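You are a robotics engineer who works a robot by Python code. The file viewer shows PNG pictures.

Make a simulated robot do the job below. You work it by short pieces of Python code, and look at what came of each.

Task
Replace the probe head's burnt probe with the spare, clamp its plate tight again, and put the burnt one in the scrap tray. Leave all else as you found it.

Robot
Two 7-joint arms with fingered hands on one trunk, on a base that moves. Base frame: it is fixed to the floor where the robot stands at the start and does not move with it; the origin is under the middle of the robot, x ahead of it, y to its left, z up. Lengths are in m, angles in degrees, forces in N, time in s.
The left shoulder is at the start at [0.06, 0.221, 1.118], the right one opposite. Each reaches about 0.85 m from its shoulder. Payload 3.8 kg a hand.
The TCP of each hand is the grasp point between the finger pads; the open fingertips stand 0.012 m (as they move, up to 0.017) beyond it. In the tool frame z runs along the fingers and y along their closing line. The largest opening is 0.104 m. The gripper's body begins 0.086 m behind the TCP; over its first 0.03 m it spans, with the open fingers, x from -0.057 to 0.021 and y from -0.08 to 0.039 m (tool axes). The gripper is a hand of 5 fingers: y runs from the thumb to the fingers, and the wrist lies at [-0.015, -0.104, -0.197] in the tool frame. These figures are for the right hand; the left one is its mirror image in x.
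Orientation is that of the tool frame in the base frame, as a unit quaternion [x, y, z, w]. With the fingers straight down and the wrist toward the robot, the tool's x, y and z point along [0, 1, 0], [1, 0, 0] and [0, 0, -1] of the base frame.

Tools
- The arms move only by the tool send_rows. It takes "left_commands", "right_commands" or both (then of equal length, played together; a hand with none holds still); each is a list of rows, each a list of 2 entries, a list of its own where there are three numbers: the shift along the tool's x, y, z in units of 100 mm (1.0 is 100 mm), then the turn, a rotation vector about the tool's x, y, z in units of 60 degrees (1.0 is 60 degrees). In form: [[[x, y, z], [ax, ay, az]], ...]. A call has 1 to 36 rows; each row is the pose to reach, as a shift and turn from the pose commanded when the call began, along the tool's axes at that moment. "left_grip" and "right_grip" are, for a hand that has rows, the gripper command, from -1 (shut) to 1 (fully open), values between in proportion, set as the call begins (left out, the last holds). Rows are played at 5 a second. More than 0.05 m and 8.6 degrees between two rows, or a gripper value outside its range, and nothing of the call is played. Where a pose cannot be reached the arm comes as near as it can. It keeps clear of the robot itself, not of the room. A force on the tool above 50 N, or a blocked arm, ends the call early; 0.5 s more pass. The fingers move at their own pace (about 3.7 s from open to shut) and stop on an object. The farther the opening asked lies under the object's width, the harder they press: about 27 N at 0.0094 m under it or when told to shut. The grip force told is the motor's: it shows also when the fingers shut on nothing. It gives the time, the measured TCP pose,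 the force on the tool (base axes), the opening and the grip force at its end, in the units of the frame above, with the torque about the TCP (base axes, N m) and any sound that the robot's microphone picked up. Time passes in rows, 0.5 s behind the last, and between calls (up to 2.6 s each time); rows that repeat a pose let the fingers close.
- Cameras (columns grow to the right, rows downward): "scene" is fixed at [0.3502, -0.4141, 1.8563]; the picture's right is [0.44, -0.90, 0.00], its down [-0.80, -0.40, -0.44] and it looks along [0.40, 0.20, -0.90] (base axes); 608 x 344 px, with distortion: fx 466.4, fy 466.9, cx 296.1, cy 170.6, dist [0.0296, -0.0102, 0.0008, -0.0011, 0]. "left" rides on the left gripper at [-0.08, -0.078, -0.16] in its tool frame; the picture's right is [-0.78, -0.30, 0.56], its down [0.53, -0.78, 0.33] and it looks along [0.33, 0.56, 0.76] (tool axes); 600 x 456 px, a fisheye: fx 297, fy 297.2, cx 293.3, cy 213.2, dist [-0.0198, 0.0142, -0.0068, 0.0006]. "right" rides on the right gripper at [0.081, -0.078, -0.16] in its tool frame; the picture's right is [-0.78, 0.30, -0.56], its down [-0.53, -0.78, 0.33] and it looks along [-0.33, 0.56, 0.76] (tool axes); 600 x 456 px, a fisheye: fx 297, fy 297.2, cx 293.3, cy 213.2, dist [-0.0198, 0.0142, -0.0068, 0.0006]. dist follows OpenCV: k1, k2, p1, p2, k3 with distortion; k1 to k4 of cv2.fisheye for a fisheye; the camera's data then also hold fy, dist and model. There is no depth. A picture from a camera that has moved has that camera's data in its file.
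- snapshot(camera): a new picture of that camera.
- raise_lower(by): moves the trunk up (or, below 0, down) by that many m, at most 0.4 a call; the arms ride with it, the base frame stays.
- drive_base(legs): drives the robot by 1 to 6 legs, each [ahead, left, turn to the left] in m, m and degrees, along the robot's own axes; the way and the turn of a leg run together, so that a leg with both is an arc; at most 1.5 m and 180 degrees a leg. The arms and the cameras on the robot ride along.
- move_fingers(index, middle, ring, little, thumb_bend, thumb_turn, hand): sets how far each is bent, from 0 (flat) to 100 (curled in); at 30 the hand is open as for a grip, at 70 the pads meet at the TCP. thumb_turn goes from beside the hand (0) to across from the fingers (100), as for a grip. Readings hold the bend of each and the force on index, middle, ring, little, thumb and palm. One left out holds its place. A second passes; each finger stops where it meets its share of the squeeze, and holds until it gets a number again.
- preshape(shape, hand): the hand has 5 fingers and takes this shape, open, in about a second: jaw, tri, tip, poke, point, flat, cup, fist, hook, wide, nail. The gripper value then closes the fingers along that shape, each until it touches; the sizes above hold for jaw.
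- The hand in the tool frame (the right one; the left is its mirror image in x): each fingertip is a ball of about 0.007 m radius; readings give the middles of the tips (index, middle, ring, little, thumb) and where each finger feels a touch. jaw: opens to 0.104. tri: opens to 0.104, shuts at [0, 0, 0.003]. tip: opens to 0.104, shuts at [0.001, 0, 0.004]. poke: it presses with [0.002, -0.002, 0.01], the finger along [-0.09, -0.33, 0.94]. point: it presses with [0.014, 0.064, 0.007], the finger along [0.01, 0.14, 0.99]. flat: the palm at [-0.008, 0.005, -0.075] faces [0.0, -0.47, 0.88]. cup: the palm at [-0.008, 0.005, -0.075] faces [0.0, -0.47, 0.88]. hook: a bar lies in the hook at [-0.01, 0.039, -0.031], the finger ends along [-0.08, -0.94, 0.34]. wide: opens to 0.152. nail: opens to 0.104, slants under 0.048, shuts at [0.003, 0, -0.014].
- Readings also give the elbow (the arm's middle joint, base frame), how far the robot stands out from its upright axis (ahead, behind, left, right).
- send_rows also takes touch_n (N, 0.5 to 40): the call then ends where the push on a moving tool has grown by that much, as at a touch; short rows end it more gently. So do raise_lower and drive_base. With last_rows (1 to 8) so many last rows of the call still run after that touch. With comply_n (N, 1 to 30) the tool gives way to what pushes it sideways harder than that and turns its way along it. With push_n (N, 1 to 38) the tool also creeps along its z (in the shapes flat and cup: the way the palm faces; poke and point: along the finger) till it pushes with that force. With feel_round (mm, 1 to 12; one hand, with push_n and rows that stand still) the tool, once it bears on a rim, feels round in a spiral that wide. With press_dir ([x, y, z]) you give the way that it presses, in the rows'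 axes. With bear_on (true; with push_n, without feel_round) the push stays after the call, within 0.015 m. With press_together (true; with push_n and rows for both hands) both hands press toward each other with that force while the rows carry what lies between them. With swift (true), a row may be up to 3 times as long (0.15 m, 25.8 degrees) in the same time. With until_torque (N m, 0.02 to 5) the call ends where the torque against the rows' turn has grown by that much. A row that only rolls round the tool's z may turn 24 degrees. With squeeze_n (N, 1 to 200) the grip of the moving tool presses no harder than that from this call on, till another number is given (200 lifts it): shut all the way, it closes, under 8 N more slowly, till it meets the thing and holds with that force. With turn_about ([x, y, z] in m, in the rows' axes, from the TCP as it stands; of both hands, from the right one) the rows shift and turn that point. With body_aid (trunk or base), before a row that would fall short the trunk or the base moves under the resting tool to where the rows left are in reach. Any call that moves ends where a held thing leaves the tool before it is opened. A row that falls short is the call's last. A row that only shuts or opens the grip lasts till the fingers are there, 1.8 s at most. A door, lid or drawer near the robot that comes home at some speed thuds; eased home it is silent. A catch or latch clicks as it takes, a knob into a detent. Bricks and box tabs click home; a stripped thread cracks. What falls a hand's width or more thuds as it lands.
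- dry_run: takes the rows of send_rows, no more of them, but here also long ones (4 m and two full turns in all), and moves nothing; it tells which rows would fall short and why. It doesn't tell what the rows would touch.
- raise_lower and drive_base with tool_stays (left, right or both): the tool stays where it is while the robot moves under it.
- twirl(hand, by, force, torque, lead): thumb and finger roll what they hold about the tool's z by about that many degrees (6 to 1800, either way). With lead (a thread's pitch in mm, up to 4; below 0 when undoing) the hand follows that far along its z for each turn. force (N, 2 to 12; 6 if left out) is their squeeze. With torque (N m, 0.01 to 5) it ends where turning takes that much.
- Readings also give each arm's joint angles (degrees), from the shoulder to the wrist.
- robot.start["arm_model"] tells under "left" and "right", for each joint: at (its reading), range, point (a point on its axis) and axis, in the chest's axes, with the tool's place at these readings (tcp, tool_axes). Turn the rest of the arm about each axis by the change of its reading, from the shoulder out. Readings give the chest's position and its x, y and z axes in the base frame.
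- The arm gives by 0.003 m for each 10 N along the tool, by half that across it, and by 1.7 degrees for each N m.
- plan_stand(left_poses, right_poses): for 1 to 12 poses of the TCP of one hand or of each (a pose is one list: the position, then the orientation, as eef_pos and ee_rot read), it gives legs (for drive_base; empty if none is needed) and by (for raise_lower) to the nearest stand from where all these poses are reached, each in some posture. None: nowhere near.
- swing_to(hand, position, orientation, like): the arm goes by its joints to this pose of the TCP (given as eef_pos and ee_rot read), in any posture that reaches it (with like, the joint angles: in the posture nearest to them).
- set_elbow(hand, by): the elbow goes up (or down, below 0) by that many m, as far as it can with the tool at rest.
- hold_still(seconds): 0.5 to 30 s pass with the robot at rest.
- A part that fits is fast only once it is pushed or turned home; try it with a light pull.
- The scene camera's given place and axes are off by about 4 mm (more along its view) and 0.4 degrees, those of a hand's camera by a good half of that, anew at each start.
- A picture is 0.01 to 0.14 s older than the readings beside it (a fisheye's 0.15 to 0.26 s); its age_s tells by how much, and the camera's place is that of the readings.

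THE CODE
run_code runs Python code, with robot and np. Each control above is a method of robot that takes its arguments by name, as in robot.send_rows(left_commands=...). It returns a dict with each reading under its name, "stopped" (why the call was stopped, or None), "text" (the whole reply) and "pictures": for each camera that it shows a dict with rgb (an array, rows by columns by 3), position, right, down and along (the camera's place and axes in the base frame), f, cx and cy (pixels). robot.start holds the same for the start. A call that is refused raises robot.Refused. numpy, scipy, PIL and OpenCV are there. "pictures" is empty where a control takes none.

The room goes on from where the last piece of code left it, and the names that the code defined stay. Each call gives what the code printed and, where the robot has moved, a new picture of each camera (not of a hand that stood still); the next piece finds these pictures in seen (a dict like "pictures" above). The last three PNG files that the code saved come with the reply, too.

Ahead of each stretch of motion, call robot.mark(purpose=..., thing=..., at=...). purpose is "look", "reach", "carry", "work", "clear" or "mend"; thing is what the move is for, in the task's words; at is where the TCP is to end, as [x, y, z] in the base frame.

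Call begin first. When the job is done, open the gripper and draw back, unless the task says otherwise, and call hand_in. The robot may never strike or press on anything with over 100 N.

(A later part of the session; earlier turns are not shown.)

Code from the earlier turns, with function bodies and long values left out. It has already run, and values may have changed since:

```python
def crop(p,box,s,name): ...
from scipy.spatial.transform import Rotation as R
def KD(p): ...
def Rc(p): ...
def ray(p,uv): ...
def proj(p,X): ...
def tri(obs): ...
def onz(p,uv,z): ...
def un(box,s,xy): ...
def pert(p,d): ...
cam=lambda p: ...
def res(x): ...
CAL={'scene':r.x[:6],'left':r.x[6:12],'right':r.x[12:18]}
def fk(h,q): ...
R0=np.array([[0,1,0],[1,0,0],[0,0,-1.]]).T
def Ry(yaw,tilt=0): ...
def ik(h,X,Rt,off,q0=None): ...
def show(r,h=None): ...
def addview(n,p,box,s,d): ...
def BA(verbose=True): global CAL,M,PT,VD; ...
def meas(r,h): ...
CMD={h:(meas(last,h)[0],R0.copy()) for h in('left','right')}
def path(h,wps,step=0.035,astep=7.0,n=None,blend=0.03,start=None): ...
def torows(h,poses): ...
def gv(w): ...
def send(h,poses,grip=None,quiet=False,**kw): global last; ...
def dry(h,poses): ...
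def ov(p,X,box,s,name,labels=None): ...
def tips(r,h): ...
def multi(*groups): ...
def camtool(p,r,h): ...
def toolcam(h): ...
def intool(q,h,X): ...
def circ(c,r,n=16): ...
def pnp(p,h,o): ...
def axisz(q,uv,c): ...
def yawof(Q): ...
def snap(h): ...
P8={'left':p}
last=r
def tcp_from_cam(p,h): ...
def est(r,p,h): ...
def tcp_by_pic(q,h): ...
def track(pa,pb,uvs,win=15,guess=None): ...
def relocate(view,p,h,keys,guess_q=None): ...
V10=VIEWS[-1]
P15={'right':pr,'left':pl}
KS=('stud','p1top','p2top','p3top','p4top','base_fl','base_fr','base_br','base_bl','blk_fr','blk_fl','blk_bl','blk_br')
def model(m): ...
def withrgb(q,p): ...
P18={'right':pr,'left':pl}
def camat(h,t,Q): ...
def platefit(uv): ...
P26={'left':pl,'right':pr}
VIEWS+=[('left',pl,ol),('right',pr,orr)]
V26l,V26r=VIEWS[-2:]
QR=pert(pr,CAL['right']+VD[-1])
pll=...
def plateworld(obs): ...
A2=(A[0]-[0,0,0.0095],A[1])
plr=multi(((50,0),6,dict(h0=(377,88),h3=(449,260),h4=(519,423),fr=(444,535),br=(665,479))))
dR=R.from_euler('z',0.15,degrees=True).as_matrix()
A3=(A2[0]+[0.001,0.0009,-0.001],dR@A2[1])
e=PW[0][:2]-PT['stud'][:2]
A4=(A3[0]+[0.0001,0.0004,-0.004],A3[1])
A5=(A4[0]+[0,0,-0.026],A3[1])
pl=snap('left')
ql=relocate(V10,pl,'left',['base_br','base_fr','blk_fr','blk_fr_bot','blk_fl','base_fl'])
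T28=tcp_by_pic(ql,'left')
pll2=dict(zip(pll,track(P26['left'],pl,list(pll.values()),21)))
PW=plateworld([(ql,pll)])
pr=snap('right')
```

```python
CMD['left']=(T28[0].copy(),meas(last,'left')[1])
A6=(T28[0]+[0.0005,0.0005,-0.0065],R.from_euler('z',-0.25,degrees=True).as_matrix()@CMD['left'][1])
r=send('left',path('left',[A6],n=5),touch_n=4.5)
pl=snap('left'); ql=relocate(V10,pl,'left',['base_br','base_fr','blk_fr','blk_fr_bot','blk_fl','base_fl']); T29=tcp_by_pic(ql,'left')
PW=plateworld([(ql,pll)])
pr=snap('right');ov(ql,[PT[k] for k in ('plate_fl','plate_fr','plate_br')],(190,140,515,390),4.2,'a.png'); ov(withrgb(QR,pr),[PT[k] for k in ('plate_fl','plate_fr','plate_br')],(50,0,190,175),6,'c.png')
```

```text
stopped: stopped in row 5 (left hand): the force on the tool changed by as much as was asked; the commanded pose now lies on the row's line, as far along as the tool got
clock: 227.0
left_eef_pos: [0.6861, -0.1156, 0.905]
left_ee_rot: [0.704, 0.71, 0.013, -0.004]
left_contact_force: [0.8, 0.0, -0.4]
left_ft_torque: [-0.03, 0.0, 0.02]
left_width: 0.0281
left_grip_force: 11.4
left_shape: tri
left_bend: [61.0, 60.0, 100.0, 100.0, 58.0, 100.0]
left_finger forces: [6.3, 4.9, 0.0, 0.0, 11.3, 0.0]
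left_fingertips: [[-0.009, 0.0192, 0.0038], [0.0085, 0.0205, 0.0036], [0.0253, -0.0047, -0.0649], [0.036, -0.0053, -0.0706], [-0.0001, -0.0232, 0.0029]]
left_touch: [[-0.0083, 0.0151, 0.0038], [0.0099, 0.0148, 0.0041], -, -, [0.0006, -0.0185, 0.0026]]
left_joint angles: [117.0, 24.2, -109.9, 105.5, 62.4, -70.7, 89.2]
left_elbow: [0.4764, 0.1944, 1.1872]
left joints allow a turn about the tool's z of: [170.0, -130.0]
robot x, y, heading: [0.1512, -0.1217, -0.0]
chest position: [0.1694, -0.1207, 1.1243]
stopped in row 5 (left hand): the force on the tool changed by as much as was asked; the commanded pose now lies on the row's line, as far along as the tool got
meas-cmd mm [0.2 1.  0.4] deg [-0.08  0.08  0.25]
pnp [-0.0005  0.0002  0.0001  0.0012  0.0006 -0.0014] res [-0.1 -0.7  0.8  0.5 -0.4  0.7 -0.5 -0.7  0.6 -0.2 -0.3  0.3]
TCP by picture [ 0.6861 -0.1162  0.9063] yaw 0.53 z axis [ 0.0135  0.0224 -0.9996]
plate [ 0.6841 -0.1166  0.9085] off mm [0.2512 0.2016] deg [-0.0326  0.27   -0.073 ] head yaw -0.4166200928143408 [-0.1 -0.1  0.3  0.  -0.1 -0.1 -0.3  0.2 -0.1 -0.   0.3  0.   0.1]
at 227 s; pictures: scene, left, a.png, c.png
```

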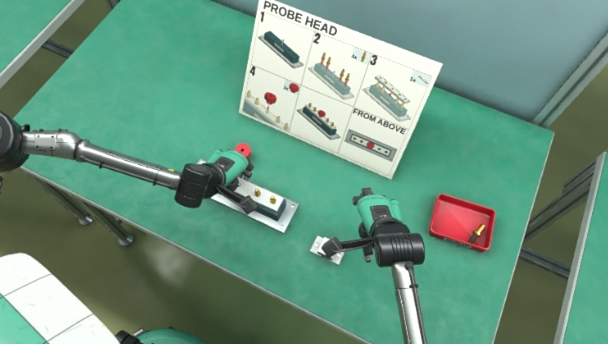

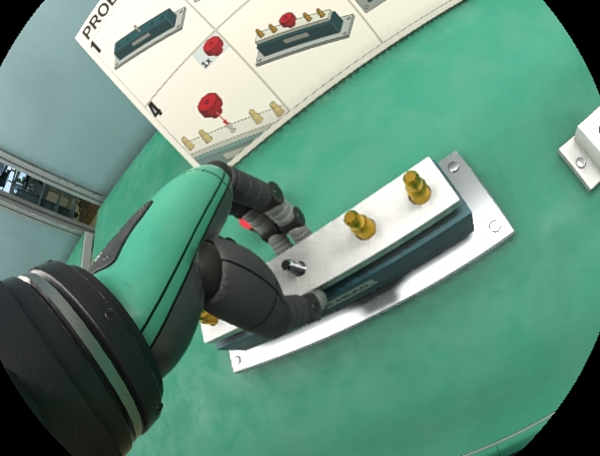

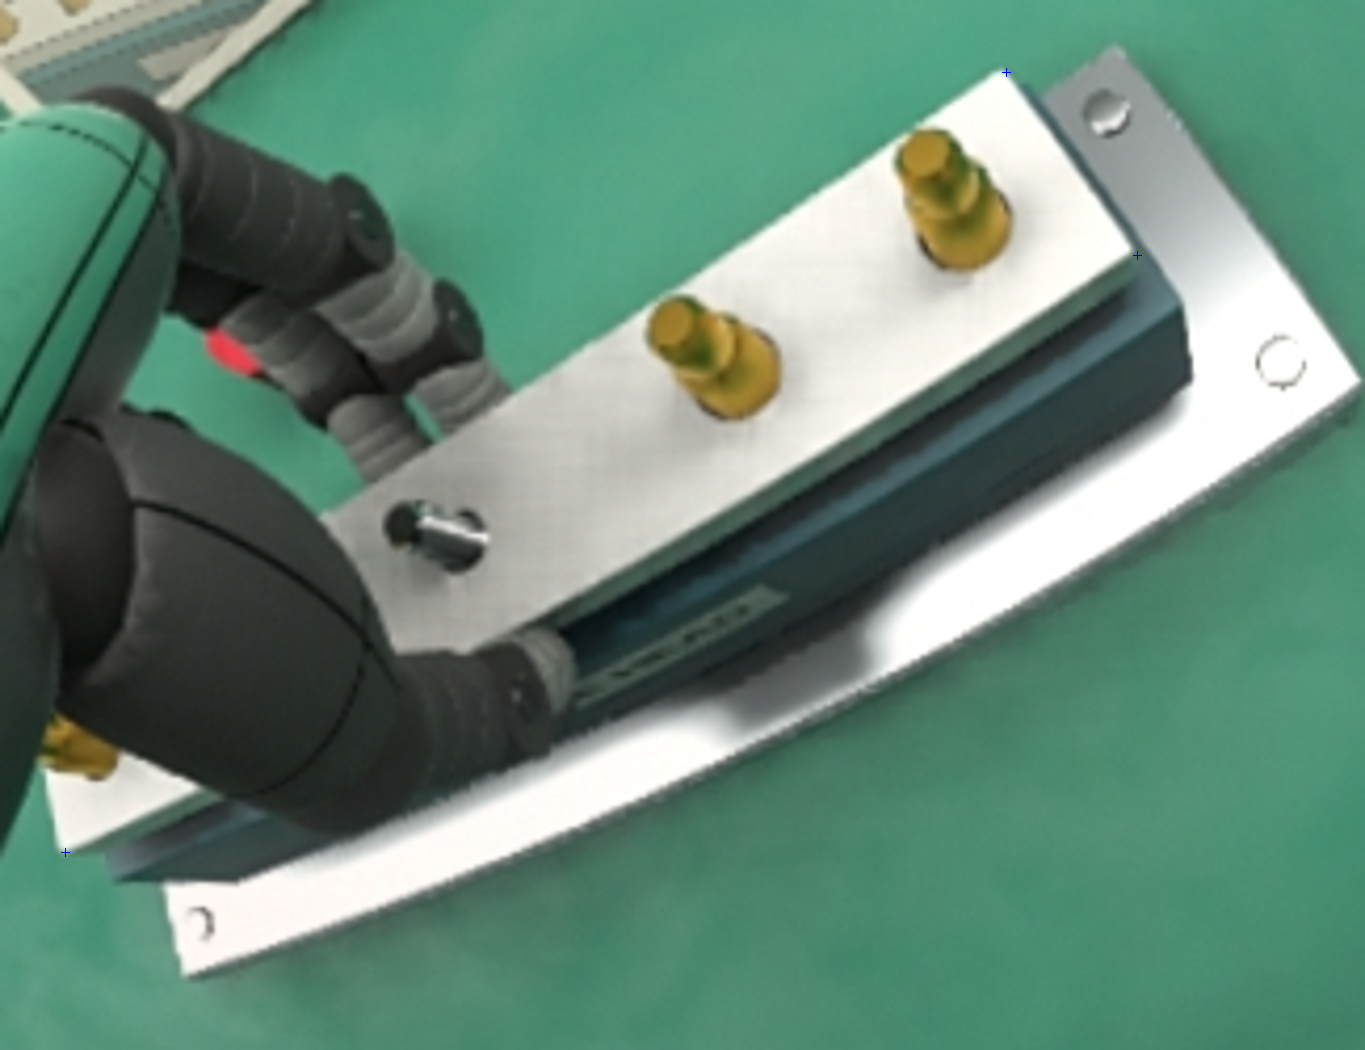

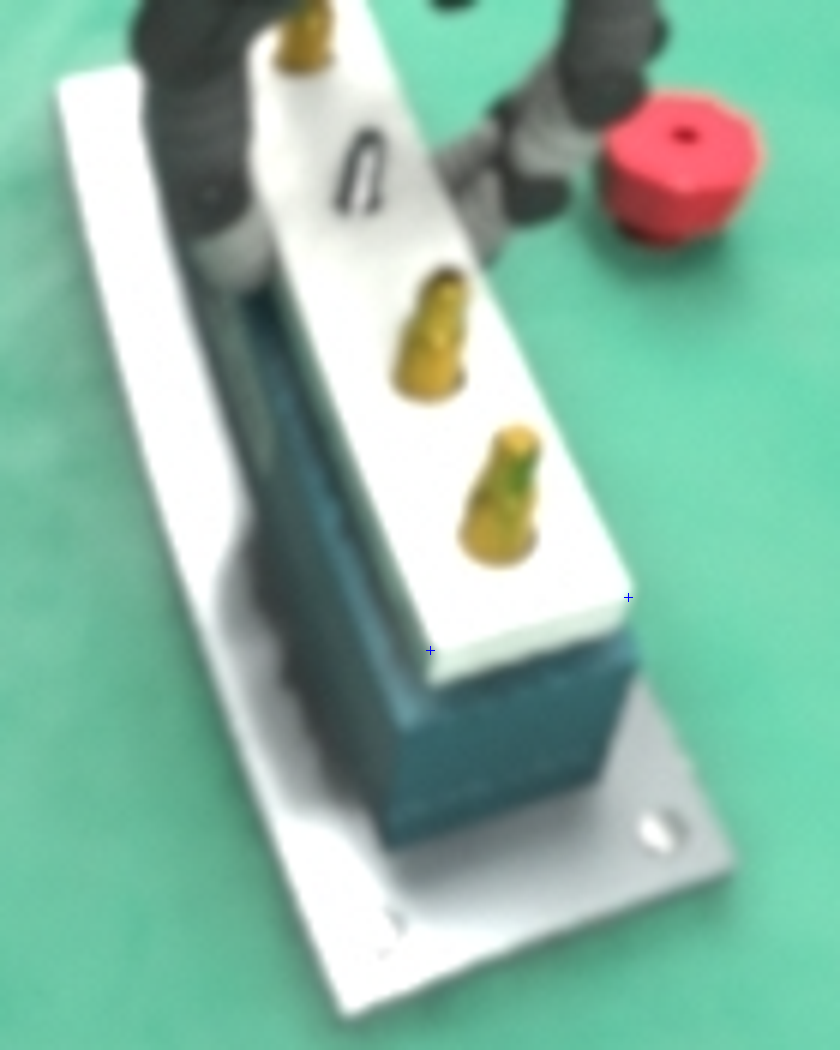

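```python
q8=pert(P8['left'],CAL['left']+VD[8]); q18=pert(P18['right'],CAL['right']+VD[12])
NT,e=tri([(q8,un((250,210),10,(521,602))),(q18,un((60,115),4.3,(743,146))),(QR,un((50,0),6,(685,136))),(pert(P15['right'],CAL['right']+VD[10]),un((70,140),4.2,(536,25)))]); print(NT,e)
an=[]
for xy in [(590,315),(722,378),(798,565),(745,755),(500,902),(325,795),(292,590),(400,385)]:
    X=onz(q8,un((250,210),10,xy),NT[2])-NT; an.append(np.degrees(np.arctan2(X[1],X[0]))); print(np.hypot(*X[:2]).round(4),an[-1].round(0),an[-1]%45)
CMD['left']=(np.array([0.6858,-0.1162,0.9058]),meas(last,'left')[1])
robot.mark(purpose='clear',thing="probe head's plate",at=[0.6858,-0.1162,0.955])
r=send('left',[CMD['left']]*3,grip=gv(0.052),quiet=True); print(r['left_width'],r['left_finger forces'])
robot.mark(purpose='reach',thing='clamp nut of the probe head',at=(NT-[0,0,0.005]).tolist())
r=send('left',path('left',[([0.6858,-0.1162,0.962],Ry(0)),([NT[0],NT[1],0.962],None),([NT[0],NT[1],0.93],None)],blend=0.02,step=0.03),quiet=True)
r=robot.preshape(shape='tip',hand='left'); last=r; show(r,'left')
pl=snap('left'); P30={'left':pl}; r30=r
ov(pert(pl,CAL['left']),[NT]+[PT[k] for k in KS],(240,200,600,456),3.7,'a.png'); crop(pl,(290,235,380,325),11,'b.png')
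```

```text
[ 0.7806 -0.0709  0.8779] [-0.3427  0.2173 -0.0436  0.0011  0.0289  0.5569  0.3921  0.0514]
0.02 -38.0 6.952626832505757
0.0204 -71.0 18.55644252551309
0.0208 -111.0 23.54604184164529
0.0205 -146.0 33.629526414783925
0.0199 155.0 19.92532116486666
0.0193 106.0 15.754321966987746
0.0188 59.0 14.171475676294548
0.0193 9.0 8.688081347660647
meas-cmd mm [-1.5 -0.6  0.2] deg [-0.08 -0.08 -0.  ]
0.0522 [0.1, 0.0, 0.0, 0.0, 0.0, 0.0]
meas-cmd mm [ 0.1 -0.3  0.7] deg [ 0.16  0.16 -0.49]
stopped: None
clock: 232.1
left_eef_pos: [0.7807, -0.0708, 0.9307]
left_ee_rot: [0.71, 0.704, 0.0, -0.002]
left_contact_force: [-0.5, 0.1, -0.6]
left_ft_torque: [-0.03, 0.02, -0.02]
left_width: 0.102
left_grip_force: 0.0
left_shape: tip
left_bend: [31.0, 91.0, 95.0, 96.0, 33.0, 97.0]
left_finger forces: [0.0, 0.0, 0.1, 0.1, 0.0, 0.0]
left_fingertips: [[-0.0013, 0.0556, 0.0029], [0.0092, -0.0026, -0.0445], [0.0254, -0.0066, -0.0557], [0.0353, -0.0075, -0.0619], [0.0, -0.059, 0.0021]]
left_joint angles: [113.9, 25.8, -106.7, 86.3, 68.9, -63.1, 68.1]
left_elbow: [0.4769, 0.2033, 1.1756]
robot x, y, heading: [0.1512, -0.1217, -0.0]
chest position: [0.17, -0.1209, 1.1243]
at 232 s; pictures: scene, left, a.png, b.png
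```

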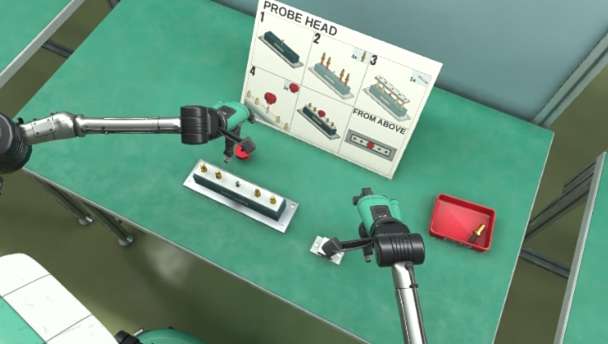

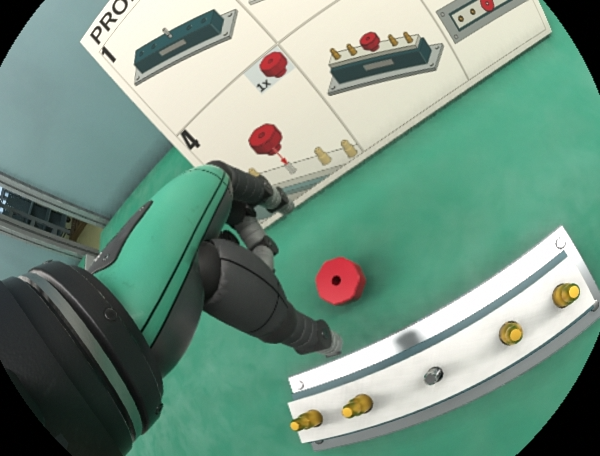

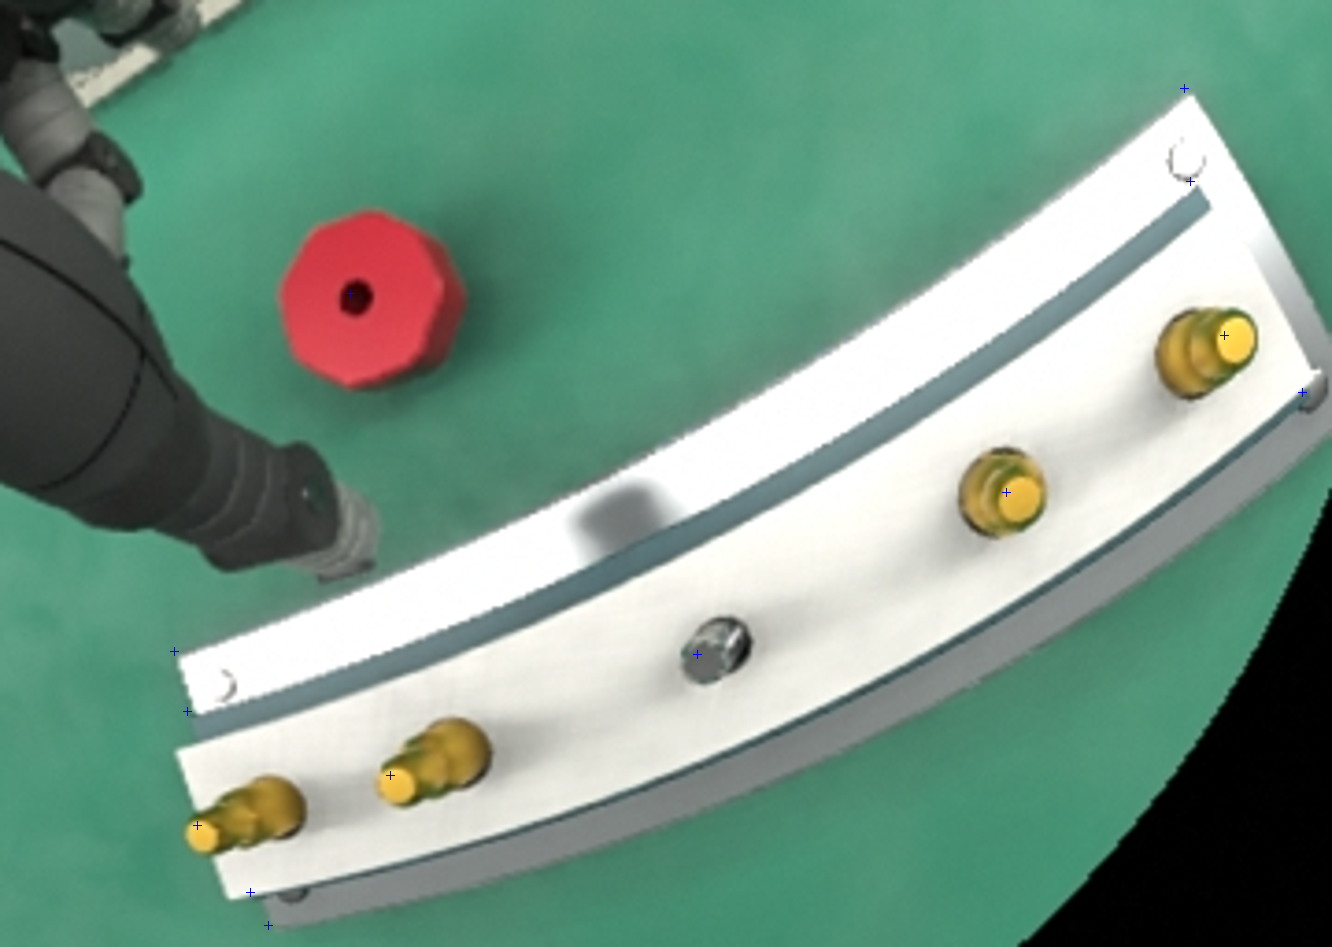

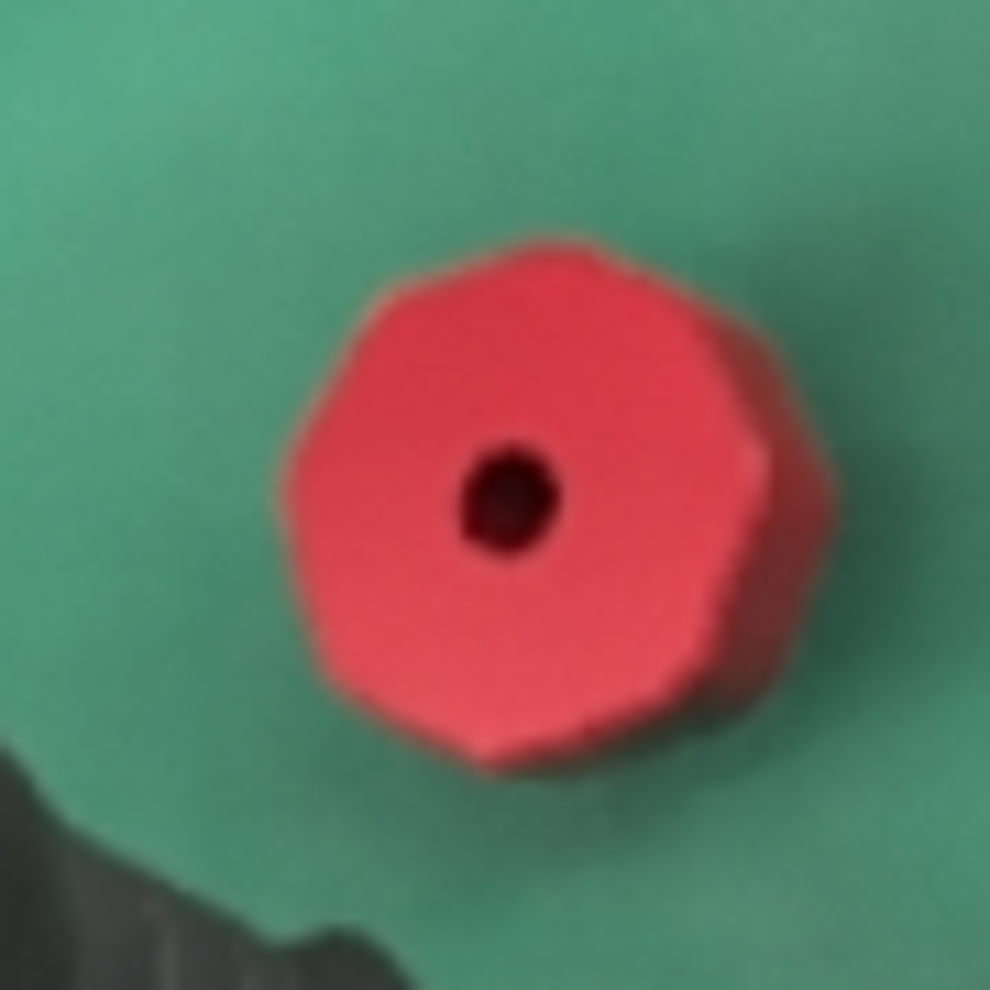

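```python
o=multi(((240,200),3.7,dict(p1top=(203,835),p2top=(398,786),p3top=(1018,498),p4top=(1235,340),stud=(707,661),base_bl=(178,657),base_br=(1192,93),blk_br=(1199,186))))
PT['nutb']=NT; o['nutb']=un((290,235),11,(510,499))
q30=pnp(pl,'left',o); T30=tcp_by_pic(q30,'left')
CMD['left']=(T30[0],meas(last,'left')[1])
RG=Ry(-5); GN=(NT-RG@[0,-0.0013,-0.0045],RG)
r=send('left',path('left',[GN],n=9)+[GN],grip=gv(0.047),quiet=True); print(r['left_width'],r['left_fingertips'],r['left_contact_force'])
pl=snap('left'); P31={'left':pl}; V8=VIEWS[8]
q31=relocate(V8,pl,'left',['p1top','p2top','stud','base_bl','base_br','blk_br']); T31=tcp_by_pic(q31,'left'); print(intool(q31,'left',NT))
ov(q31,[NT],(250,210,360,330),10,'b.png')
```

```text
pnp [-0.001  -0.0004  0.0014  0.002  -0.0005 -0.0001] res [ 0.1 -0.2 -0.1 -0.6 -0.   0.2  0.   0.1 -0.1  0.2 -0.   0.   0.  -0.4  0.  -0.  -0.1  0.3]
TCP by picture [ 0.782 -0.071  0.931] yaw -0.36 z axis [-0.0012  0.0008 -0.9999]
meas-cmd mm [-3.2  2.9 -1. ] deg [-0.01 -0.16  0.22]
0.0462 [[0.0007, 0.0294, 0.0046], [0.0094, -0.0036, -0.0475], [0.0256, -0.0073, -0.0538], [0.0353, -0.0075, -0.0619], [-0.0001, -0.0304, 0.0023]] [0.1, -0.4, -0.2]
pnp [ 0.001  -0.0013  0.0005  0.0011 -0.0014 -0.0016] res [ 0.4 -0.4 -1.1 -0.1  1.3  0.3  0.   0.  -0.5 -0.8 -0.3  0.7]
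TCP by picture [ 0.7812 -0.0704  0.8745] yaw -4.65 z axis [ 0.0038  0.0011 -0.9999]
[-0.0005 -0.0005 -0.0034]
at 234 s; pictures: scene, left, b.png
```

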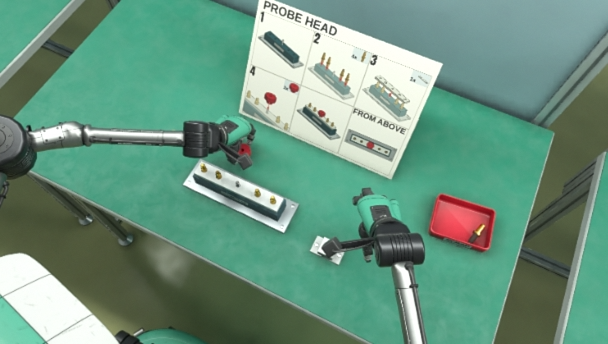

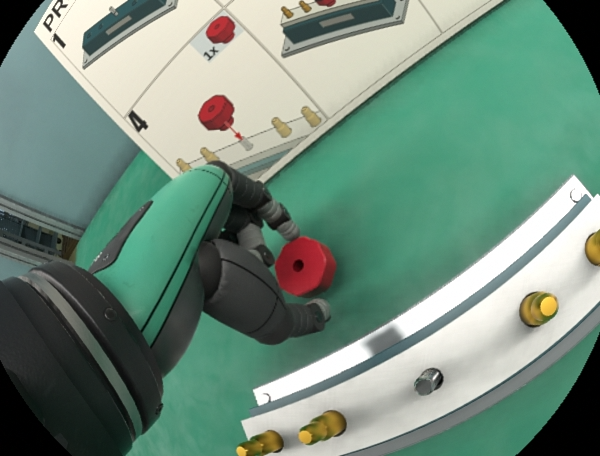

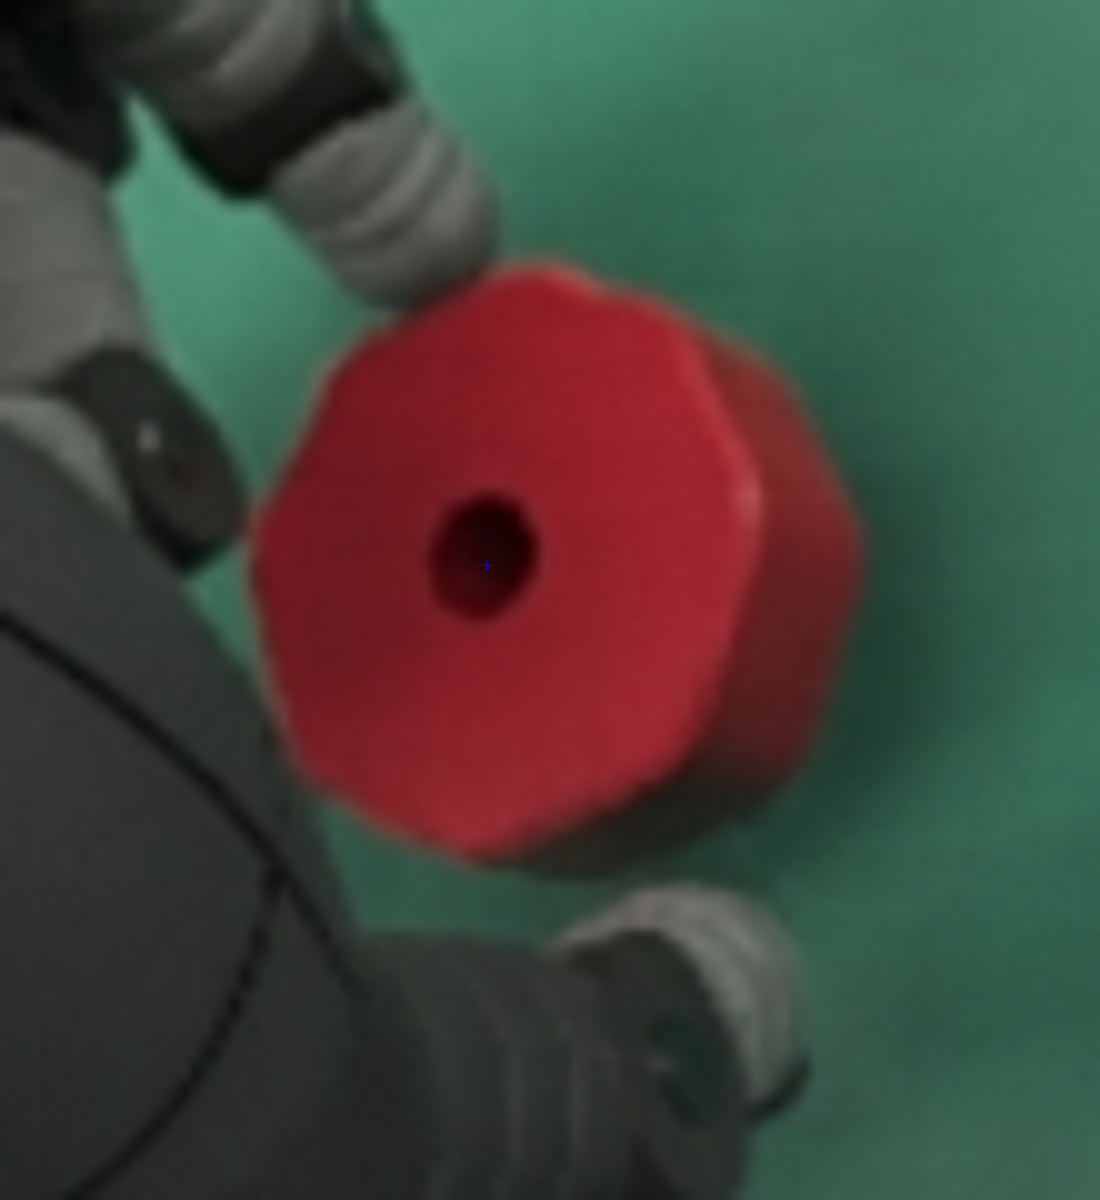

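```python
CMD['left']=(T31[0].copy(),RG)
GN=(T31[0]+RG@[-0.0007,0.0008,0.001],RG)
r=send('left',path('left',[GN],n=2)+[GN]*4,grip=-1,squeeze_n=10)
pl=snap('left'); P32={'left':pl}; crop(pl,(250,210,360,330),10,'a.png')
q32=relocate(V8,pl,'left',['p1top','p2top','stud','base_bl','base_br','blk_br']); T32=tcp_by_pic(q32,'left')
def hole(p,guess,rad=9):
    im=p['rgb'][...,0].astype(float); yy,xx=np.mgrid[:im.shape[0],:im.shape[1]]; c=np.array(guess,float)
    for _ in range(4):
        d=np.hypot(xx-c[0],yy-c[1]); bg=np.median(im[(d>rad)&(d<rad+3)]); w=np.clip((bg*0.9-im)/(bg*0.3),0,1)*(d<rad)
        c=np.array([(w*xx).sum(),(w*yy).sum()])/w.sum()
    return c
h32=hole(pl,(297,266)); NTOOL=intool(q32,'left',onz(q32,h32,NT[2])); print(h32,'nut top in tool',NTOOL)
if min(r['left_finger forces'][0],r['left_finger forces'][4])>5:
    ST=PT['stud'].copy(); CMD['left']=(T32[0].copy(),RG)
    HN=(ST+[0,0,0.0288+0.005]-R0@NTOOL,R0)
    robot.mark(purpose='carry',thing='clamp nut of the probe head',at=(HN[0]-[0,0,0.012]).tolist())
    r=send('left',path('left',[(np.r_[GN[0][:2],0.975],None),(np.r_[HN[0][:2],0.975],R0),HN],blend=0.025,step=0.028)+[HN]*2)
    pl=snap('left'); pr=snap('right'); P33={'left':pl,'right':pr}; r33=r
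    q33=relocate(V26l,pl,'left',['base_br','base_fr','blk_fr','blk_fr_bot','blk_fl','base_fl']); T33=tcp_by_pic(q33,'left')
    h33=hole(pl,h32); print(h33)
    nt=T33[0]+T33[1]@NTOOL; print('nut top',nt,'stud',ST)
    X=np.vstack([circ(nt,0.0195,16),circ(nt-[0,0,0.016],0.0195,16),[nt],[PT[k] for k in KS]])
    ov(q33,X,(225,165,515,380),4.6,'b.png'); ov(withrgb(QR,pr),np.vstack([X,circ(nt-[0,0,0.0288],0.009)]),(75,0,160,70),13,'c.png')
```

```text
stopped: None
clock: 236.4
left_eef_pos: [0.7804, -0.0707, 0.8724]
left_ee_rot: [0.736, 0.677, 0.0, 0.001]
left_contact_force: [-0.4, 0.4, 0.9]
left_mean force: [0.16, 0.03, 0.85]
left_ft_torque: [0.0, -0.02, 0.02]
left_width: 0.0332
left_grip_force: 10.0
left_shape: tip
left_bend: [57.0, 100.0, 100.0, 100.0, 57.0, 100.0]
left_finger forces: [9.2, 0.0, 0.0, 0.0, 9.0, 0.0]
left_fingertips: [[-0.0003, 0.0231, 0.0042], [0.0092, -0.0028, -0.0582], [0.025, -0.0061, -0.0648], [0.0357, -0.0081, -0.0683], [0.0003, -0.0253, 0.003]]
left_touch: [[-0.0012, 0.0179, 0.0042], -, -, -, [-0.0003, -0.019, 0.002]]
left_joint angles: [108.9, 26.2, -109.6, 86.2, 63.9, -55.9, 67.7]
left_elbow: [0.4794, 0.2072, 1.1488]
left joints allow a turn about the tool's z of: [100.0, -90.0]
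robot x, y, heading: [0.1512, -0.1217, -0.0]
chest position: [0.17, -0.1212, 1.1232]
meas-cmd mm [-1.6  0.5 -1.1] deg [-0.08 -0.08  0.22]
pnp [-0.001  -0.0014 -0.      0.0002 -0.0041 -0.0003] res [ 0.2 -0.5 -1.3  0.1  1.5  0.2 -0.1  0.1 -0.7 -0.9 -0.3  0.8]
TCP by picture [ 0.7822 -0.0716  0.8733] yaw -4.78 z axis [ 0.004   0.0024 -1.0001]
[296.5984 264.1358] nut top in tool [-0.0005  0.0006 -0.0046]
stopped: None
clock: 239.6
left_eef_pos: [0.6802, -0.1154, 0.9514]
left_ee_rot: [0.705, 0.709, 0.0, 0.0]
left_contact_force: [0.0, 0.0, -0.2]
left_mean force: [0.0, 0.08, -0.38]
left_ft_torque: [0.0, -0.02, 0.0]
left_width: 0.0328
left_grip_force: 9.5
left_shape: tip
left_bend: [56.0, 100.0, 100.0, 100.0, 58.0, 100.0]
left_finger forces: [9.2, 0.0, 0.1, 0.1, 9.2, 0.1]
left_fingertips: [[-0.0003, 0.0231, 0.0042], [0.0092, -0.0018, -0.0577], [0.0247, -0.004, -0.0663], [0.0367, -0.0058, -0.0711], [0.0003, -0.0253, 0.003]]
left_touch: [[-0.0004, 0.021, 0.0036], -, -, -, [-0.0002, -0.0191, 0.0032]]
left_joint angles: [120.8, 26.3, -106.4, 106.3, 68.4, -72.4, 85.7]
left_elbow: [0.4694, 0.2047, 1.2058]
left joints allow a turn about the tool's z of: [170.0, -130.0]
robot x, y, heading: [0.1512, -0.1217, -0.0]
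chest position: [0.1702, -0.121, 1.1227]
meas-cmd mm [-3.1  0.9 -1.9] deg [0.   0.   0.32]
pnp [ 0.0053 -0.0015  0.012  -0.0314 -0.0184  0.012 ] res [-21.6  28.1   8.4  -5.1   7.6  -7.1   7.5  -5.8  -4.8  -2.1   1.   -4.5]
TCP by picture [ 0.6829 -0.1115  0.9419] yaw 1.18 z axis [-0.0203  0.0299 -0.9994]
[296.681  263.8264]
nut top [ 0.6836 -0.1121  0.9464] stud [ 0.6839 -0.1168  0.9241]
at 240 s; pictures: scene, left, a.png, b.png, c.png
```

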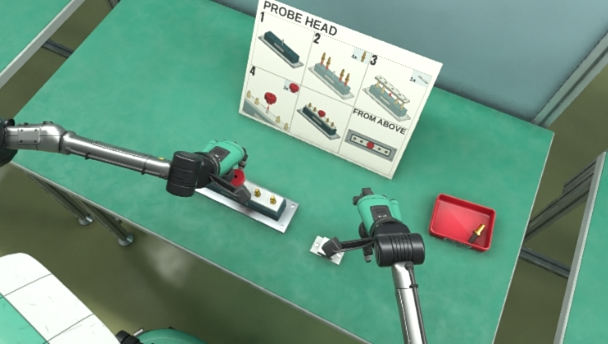

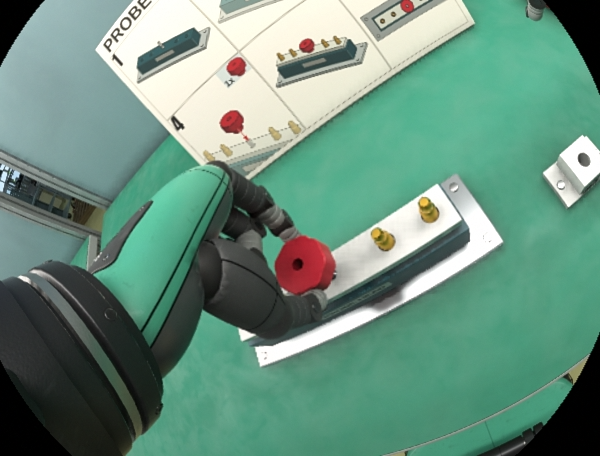

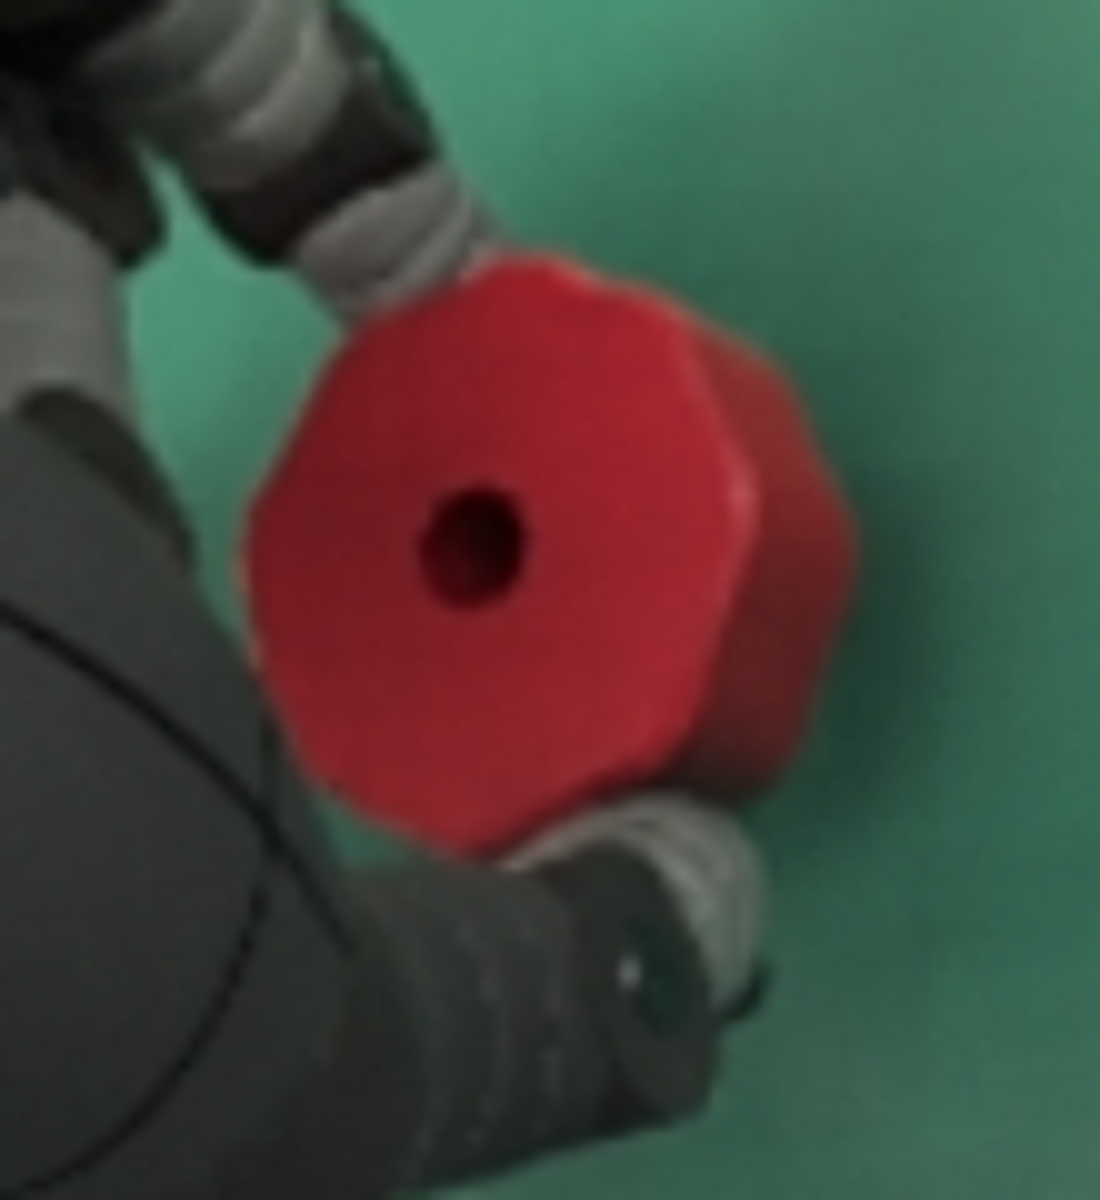

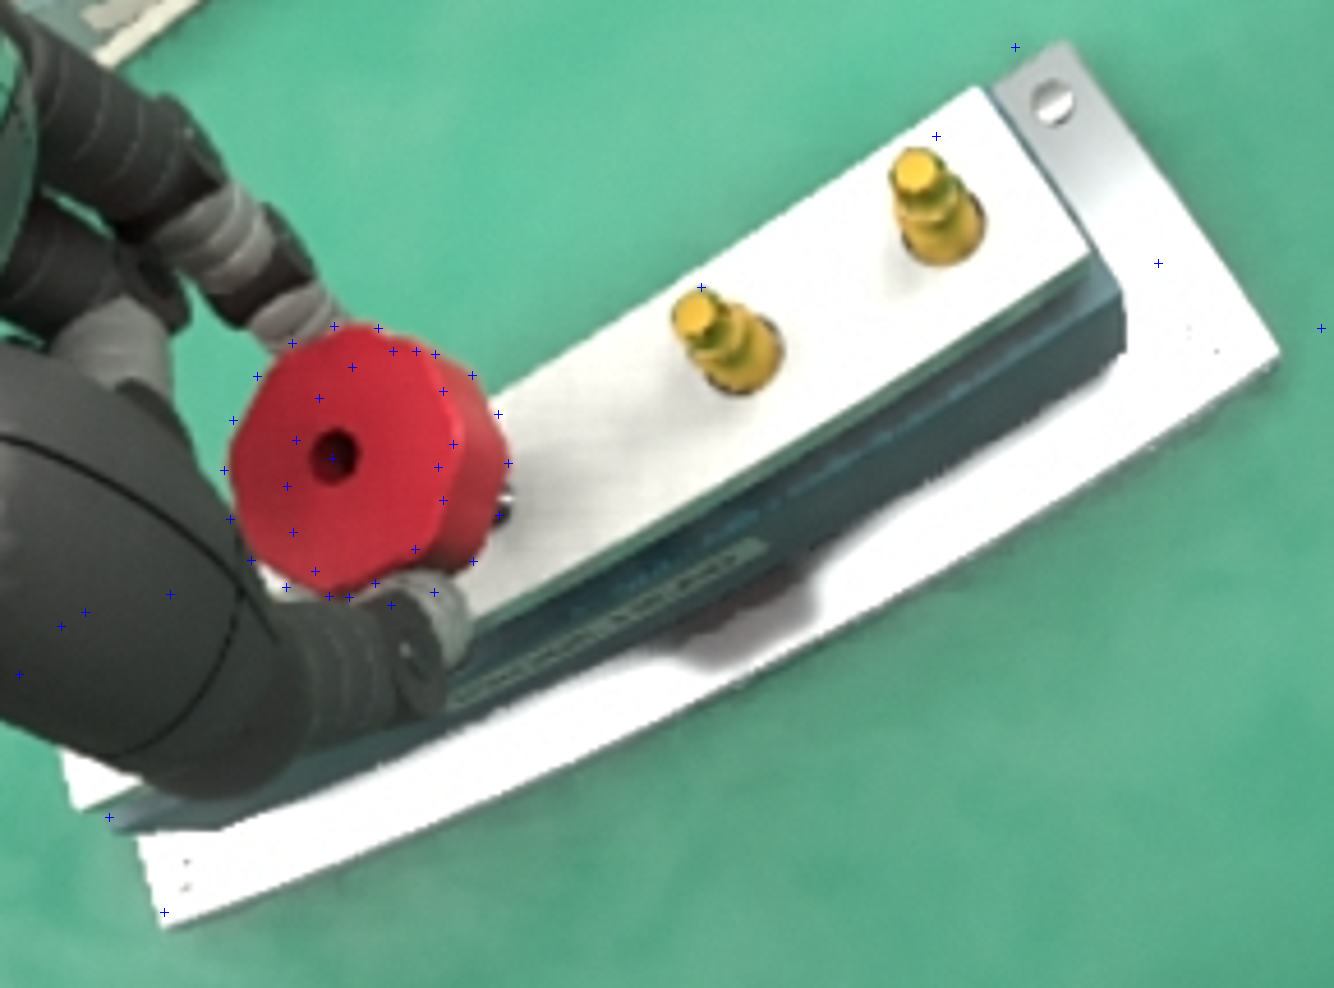

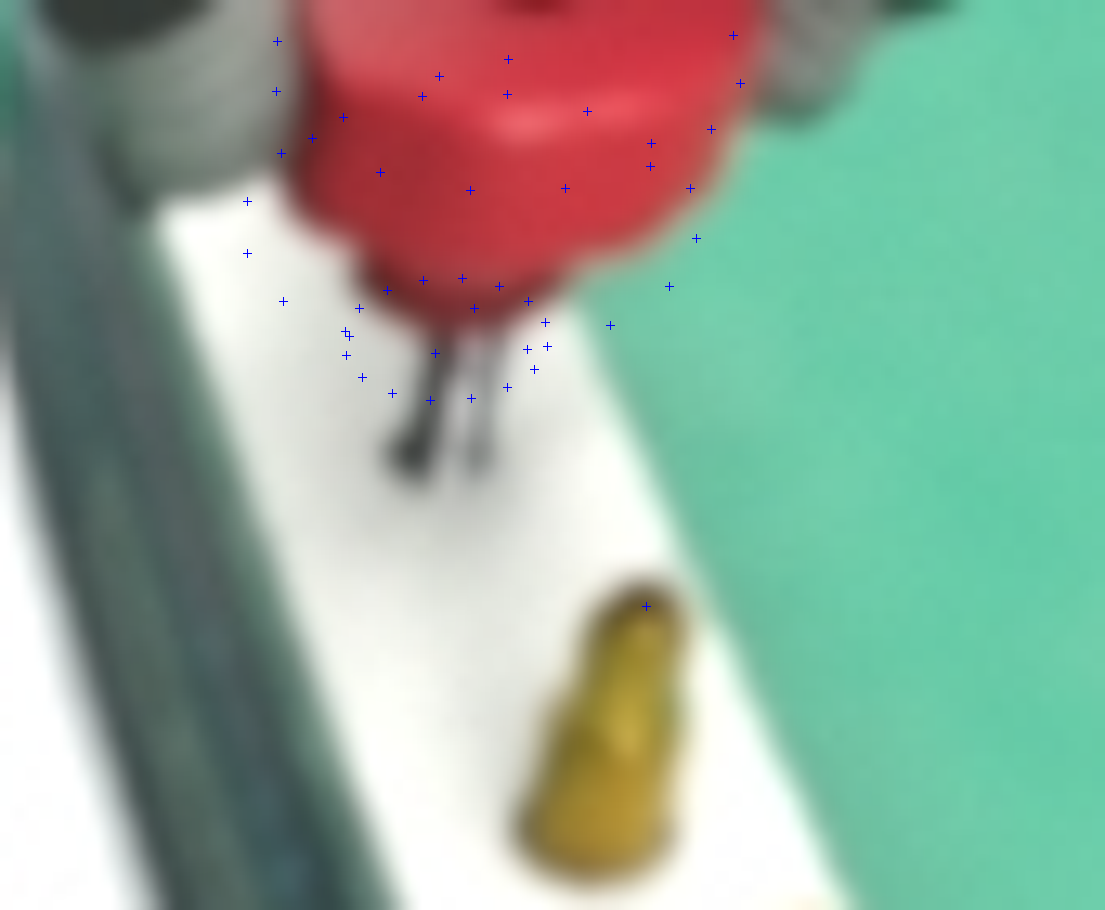

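```python
o33=multi(((225,165),4.6,dict(p4top=(915,172),p3top=(696,315),base_br=(1064,37),base_fr=(1281,353),blk_fr=(1122,291),blk_fr_bot=(1127,348),blk_fl=(112,833),blk_fl_bot=(219,830),base_fl=(163,929))))
VIEWS.append(('left',P33['left'],o33)); V33=VIEWS[-1]
q33=pnp(P33['left'],'left',o33); T33=tcp_by_pic(q33,'left')
nt=T33[0]+T33[1]@NTOOL; print('nut top',nt,'stud',ST)
print('tri',tri([(q33,h33),(QR,un((75,0),13,(534,-3)))]))
print('bench again',tri([(q8,hole(P8['left'],(301.6,269.7))),(q30,hole(P30['left'],(336,280),8)),(QR,un((50,0),6,(685,136))),(q18,un((60,115),4.3,(743,146)))]))
X=np.vstack([circ(nt,0.0195,16),circ(nt-[0,0,0.016],0.0195,16),[nt],[PT[k] for k in KS]])
ov(withrgb(QR,pr),np.vstack([X,circ(nt-[0,0,0.0288],0.010),np.r_[ST[:2],M['zpl']]]),(75,0,160,70),13,'c.png')
X=np.vstack([circ(NT,0.0195,16),circ(NT-[0,0,0.016],0.0195,16),[NT],circ(NT-[0,0,0.0288],0.010)])
ov(withrgb(QR,P26['right']),X,(135,5,195,55),18,'b.png')
```

```text
pnp [-0.0007  0.0005  0.0011  0.0017  0.0017  0.0037] res [-0.1  0.  -0.7 -0.3  0.1  0.   0.   0.3  0.3  0.2  0.2  0.4  0.2 -0.4  0.3 -0.  -0.1 -0.4]
TCP by picture [ 0.6815 -0.1158  0.9517] yaw 0.09 z axis [-0.0022  0.0001 -1.    ]
nut top [ 0.6821 -0.1162  0.9563] stud [ 0.6839 -0.1168  0.9241]
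tri (array([ 0.6832, -0.1155,  0.9546]), array([-0.02  , -0.0393, -0.0634,  0.0196]))
bench again (array([ 0.7804, -0.0711,  0.8785]), array([-0.2111,  0.0714,  0.0444,  0.1382,  0.0794,  0.3704,  0.2379,  0.0196]))
at 240 s; pictures: c.png, b.png
```

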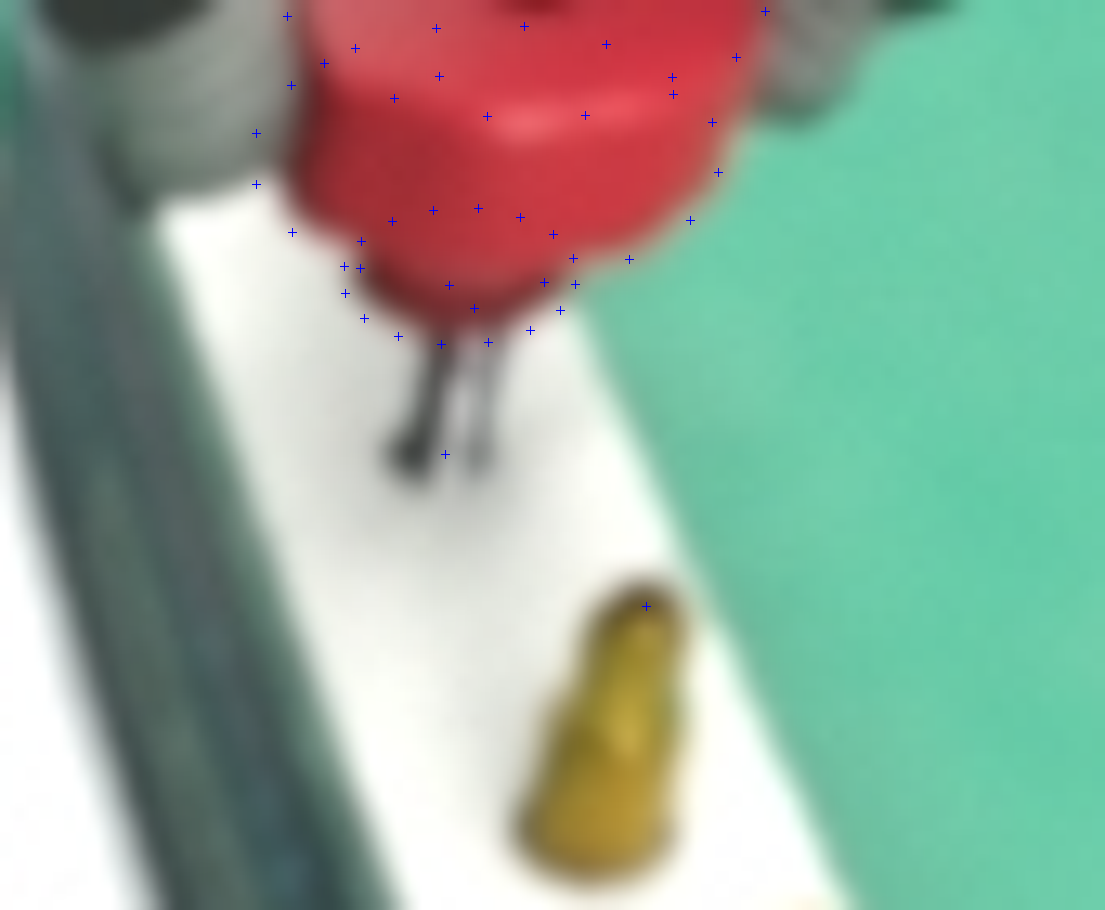

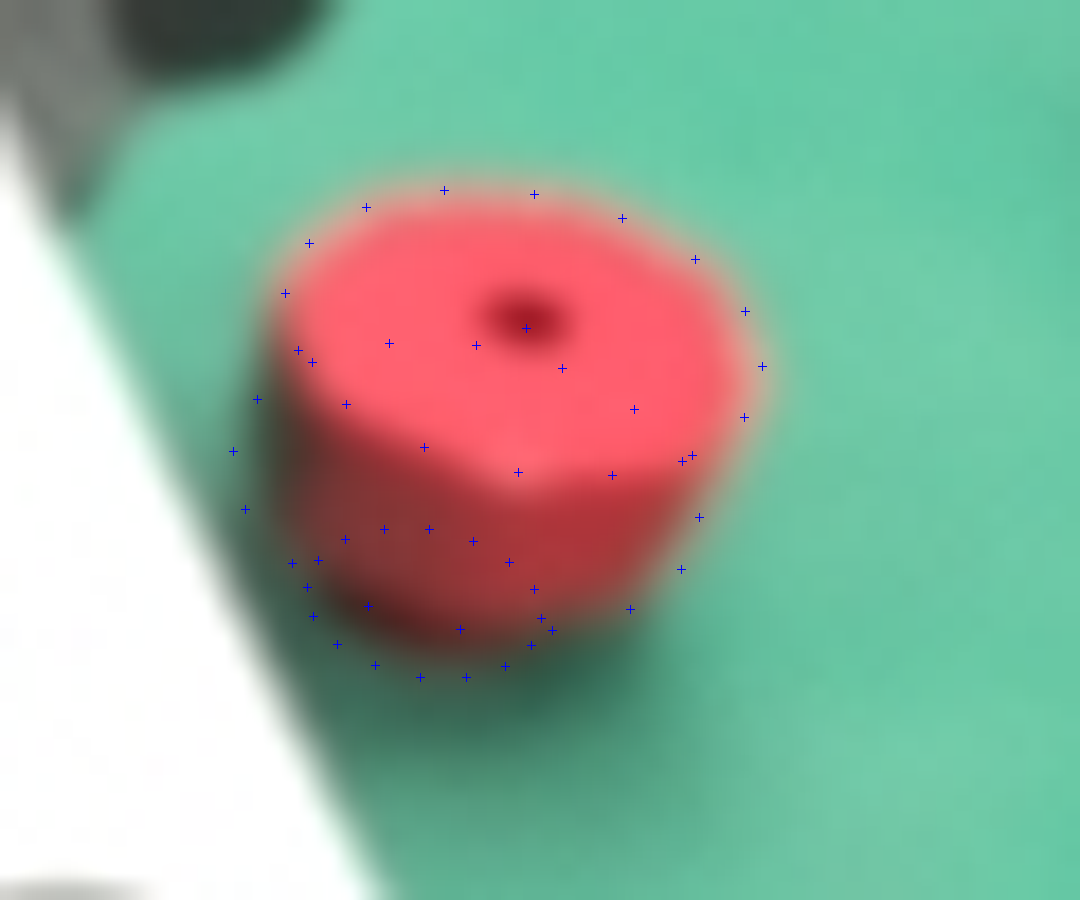

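```python
CMD['left']=(T33[0].copy(),R0)
NTOOL=T33[1].T@(np.array([0.6824,-0.1161,0.956])-T33[0])
B1=(T33[0]+[0.0015,-0.0007,-0.001],R0)
robot.mark(purpose='work',thing='clamp nut of the probe head',at=(B1[0]-[0,0,0.012]).tolist())
r=send('left',path('left',[B1],n=2)+[B1],quiet=True)
K33=['p4top','p3top','base_br','base_fr','blk_fr','blk_fr_bot','blk_fl','base_fl']
def nutnow():
    global pl,qn,Tn
    pl=snap('left'); qn=relocate(V33,pl,'left',K33); Tn=tcp_by_pic(qn,'left'); nt=Tn[0]+Tn[1]@NTOOL
    print('nut top',nt,'off mm',(nt-ST)[:2]*1000,'hole px',hole(pl,h33)-h33); return nt
nt=nutnow(); e=(nt-ST)[:2]
if np.linalg.norm(e)<0.0012:
    B2=(B1[0]+np.r_[-0.7*e,-0.001],R0); B3=(B2[0]-[0,0,0.014],R0)
    r=send('left',[B2]+path('left',[B3],n=10,start=B2),touch_n=2.5)
    nutnow()
pr=snap('right'); crop(pl,(225,165,515,380),4.6,'b.png'); crop(pr,(75,0,160,70),13,'c.png')
```

```text
meas-cmd mm [ 0.3 -0.  -0.3] deg [0.  0.  0.4]
pnp [-0.0003  0.0021 -0.0019  0.0058 -0.0017 -0.0071] res [ 0.8  1.   0.5  0.4 -3.6 -7.1  0.5  1.5  0.5  2.  -0.1  1.7  1.3 -1.1 -0.3  0.7]
TCP by picture [ 0.682  -0.1156  0.9521] yaw 0.57 z axis [ 0.0047 -0.0045 -1.    ]
nut top [ 0.6829 -0.1159  0.9564] off mm [-1.0328  0.9056] hole px [ 0.1013 -0.0237]
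at 240 s; pictures: scene, b.png, c.png
```

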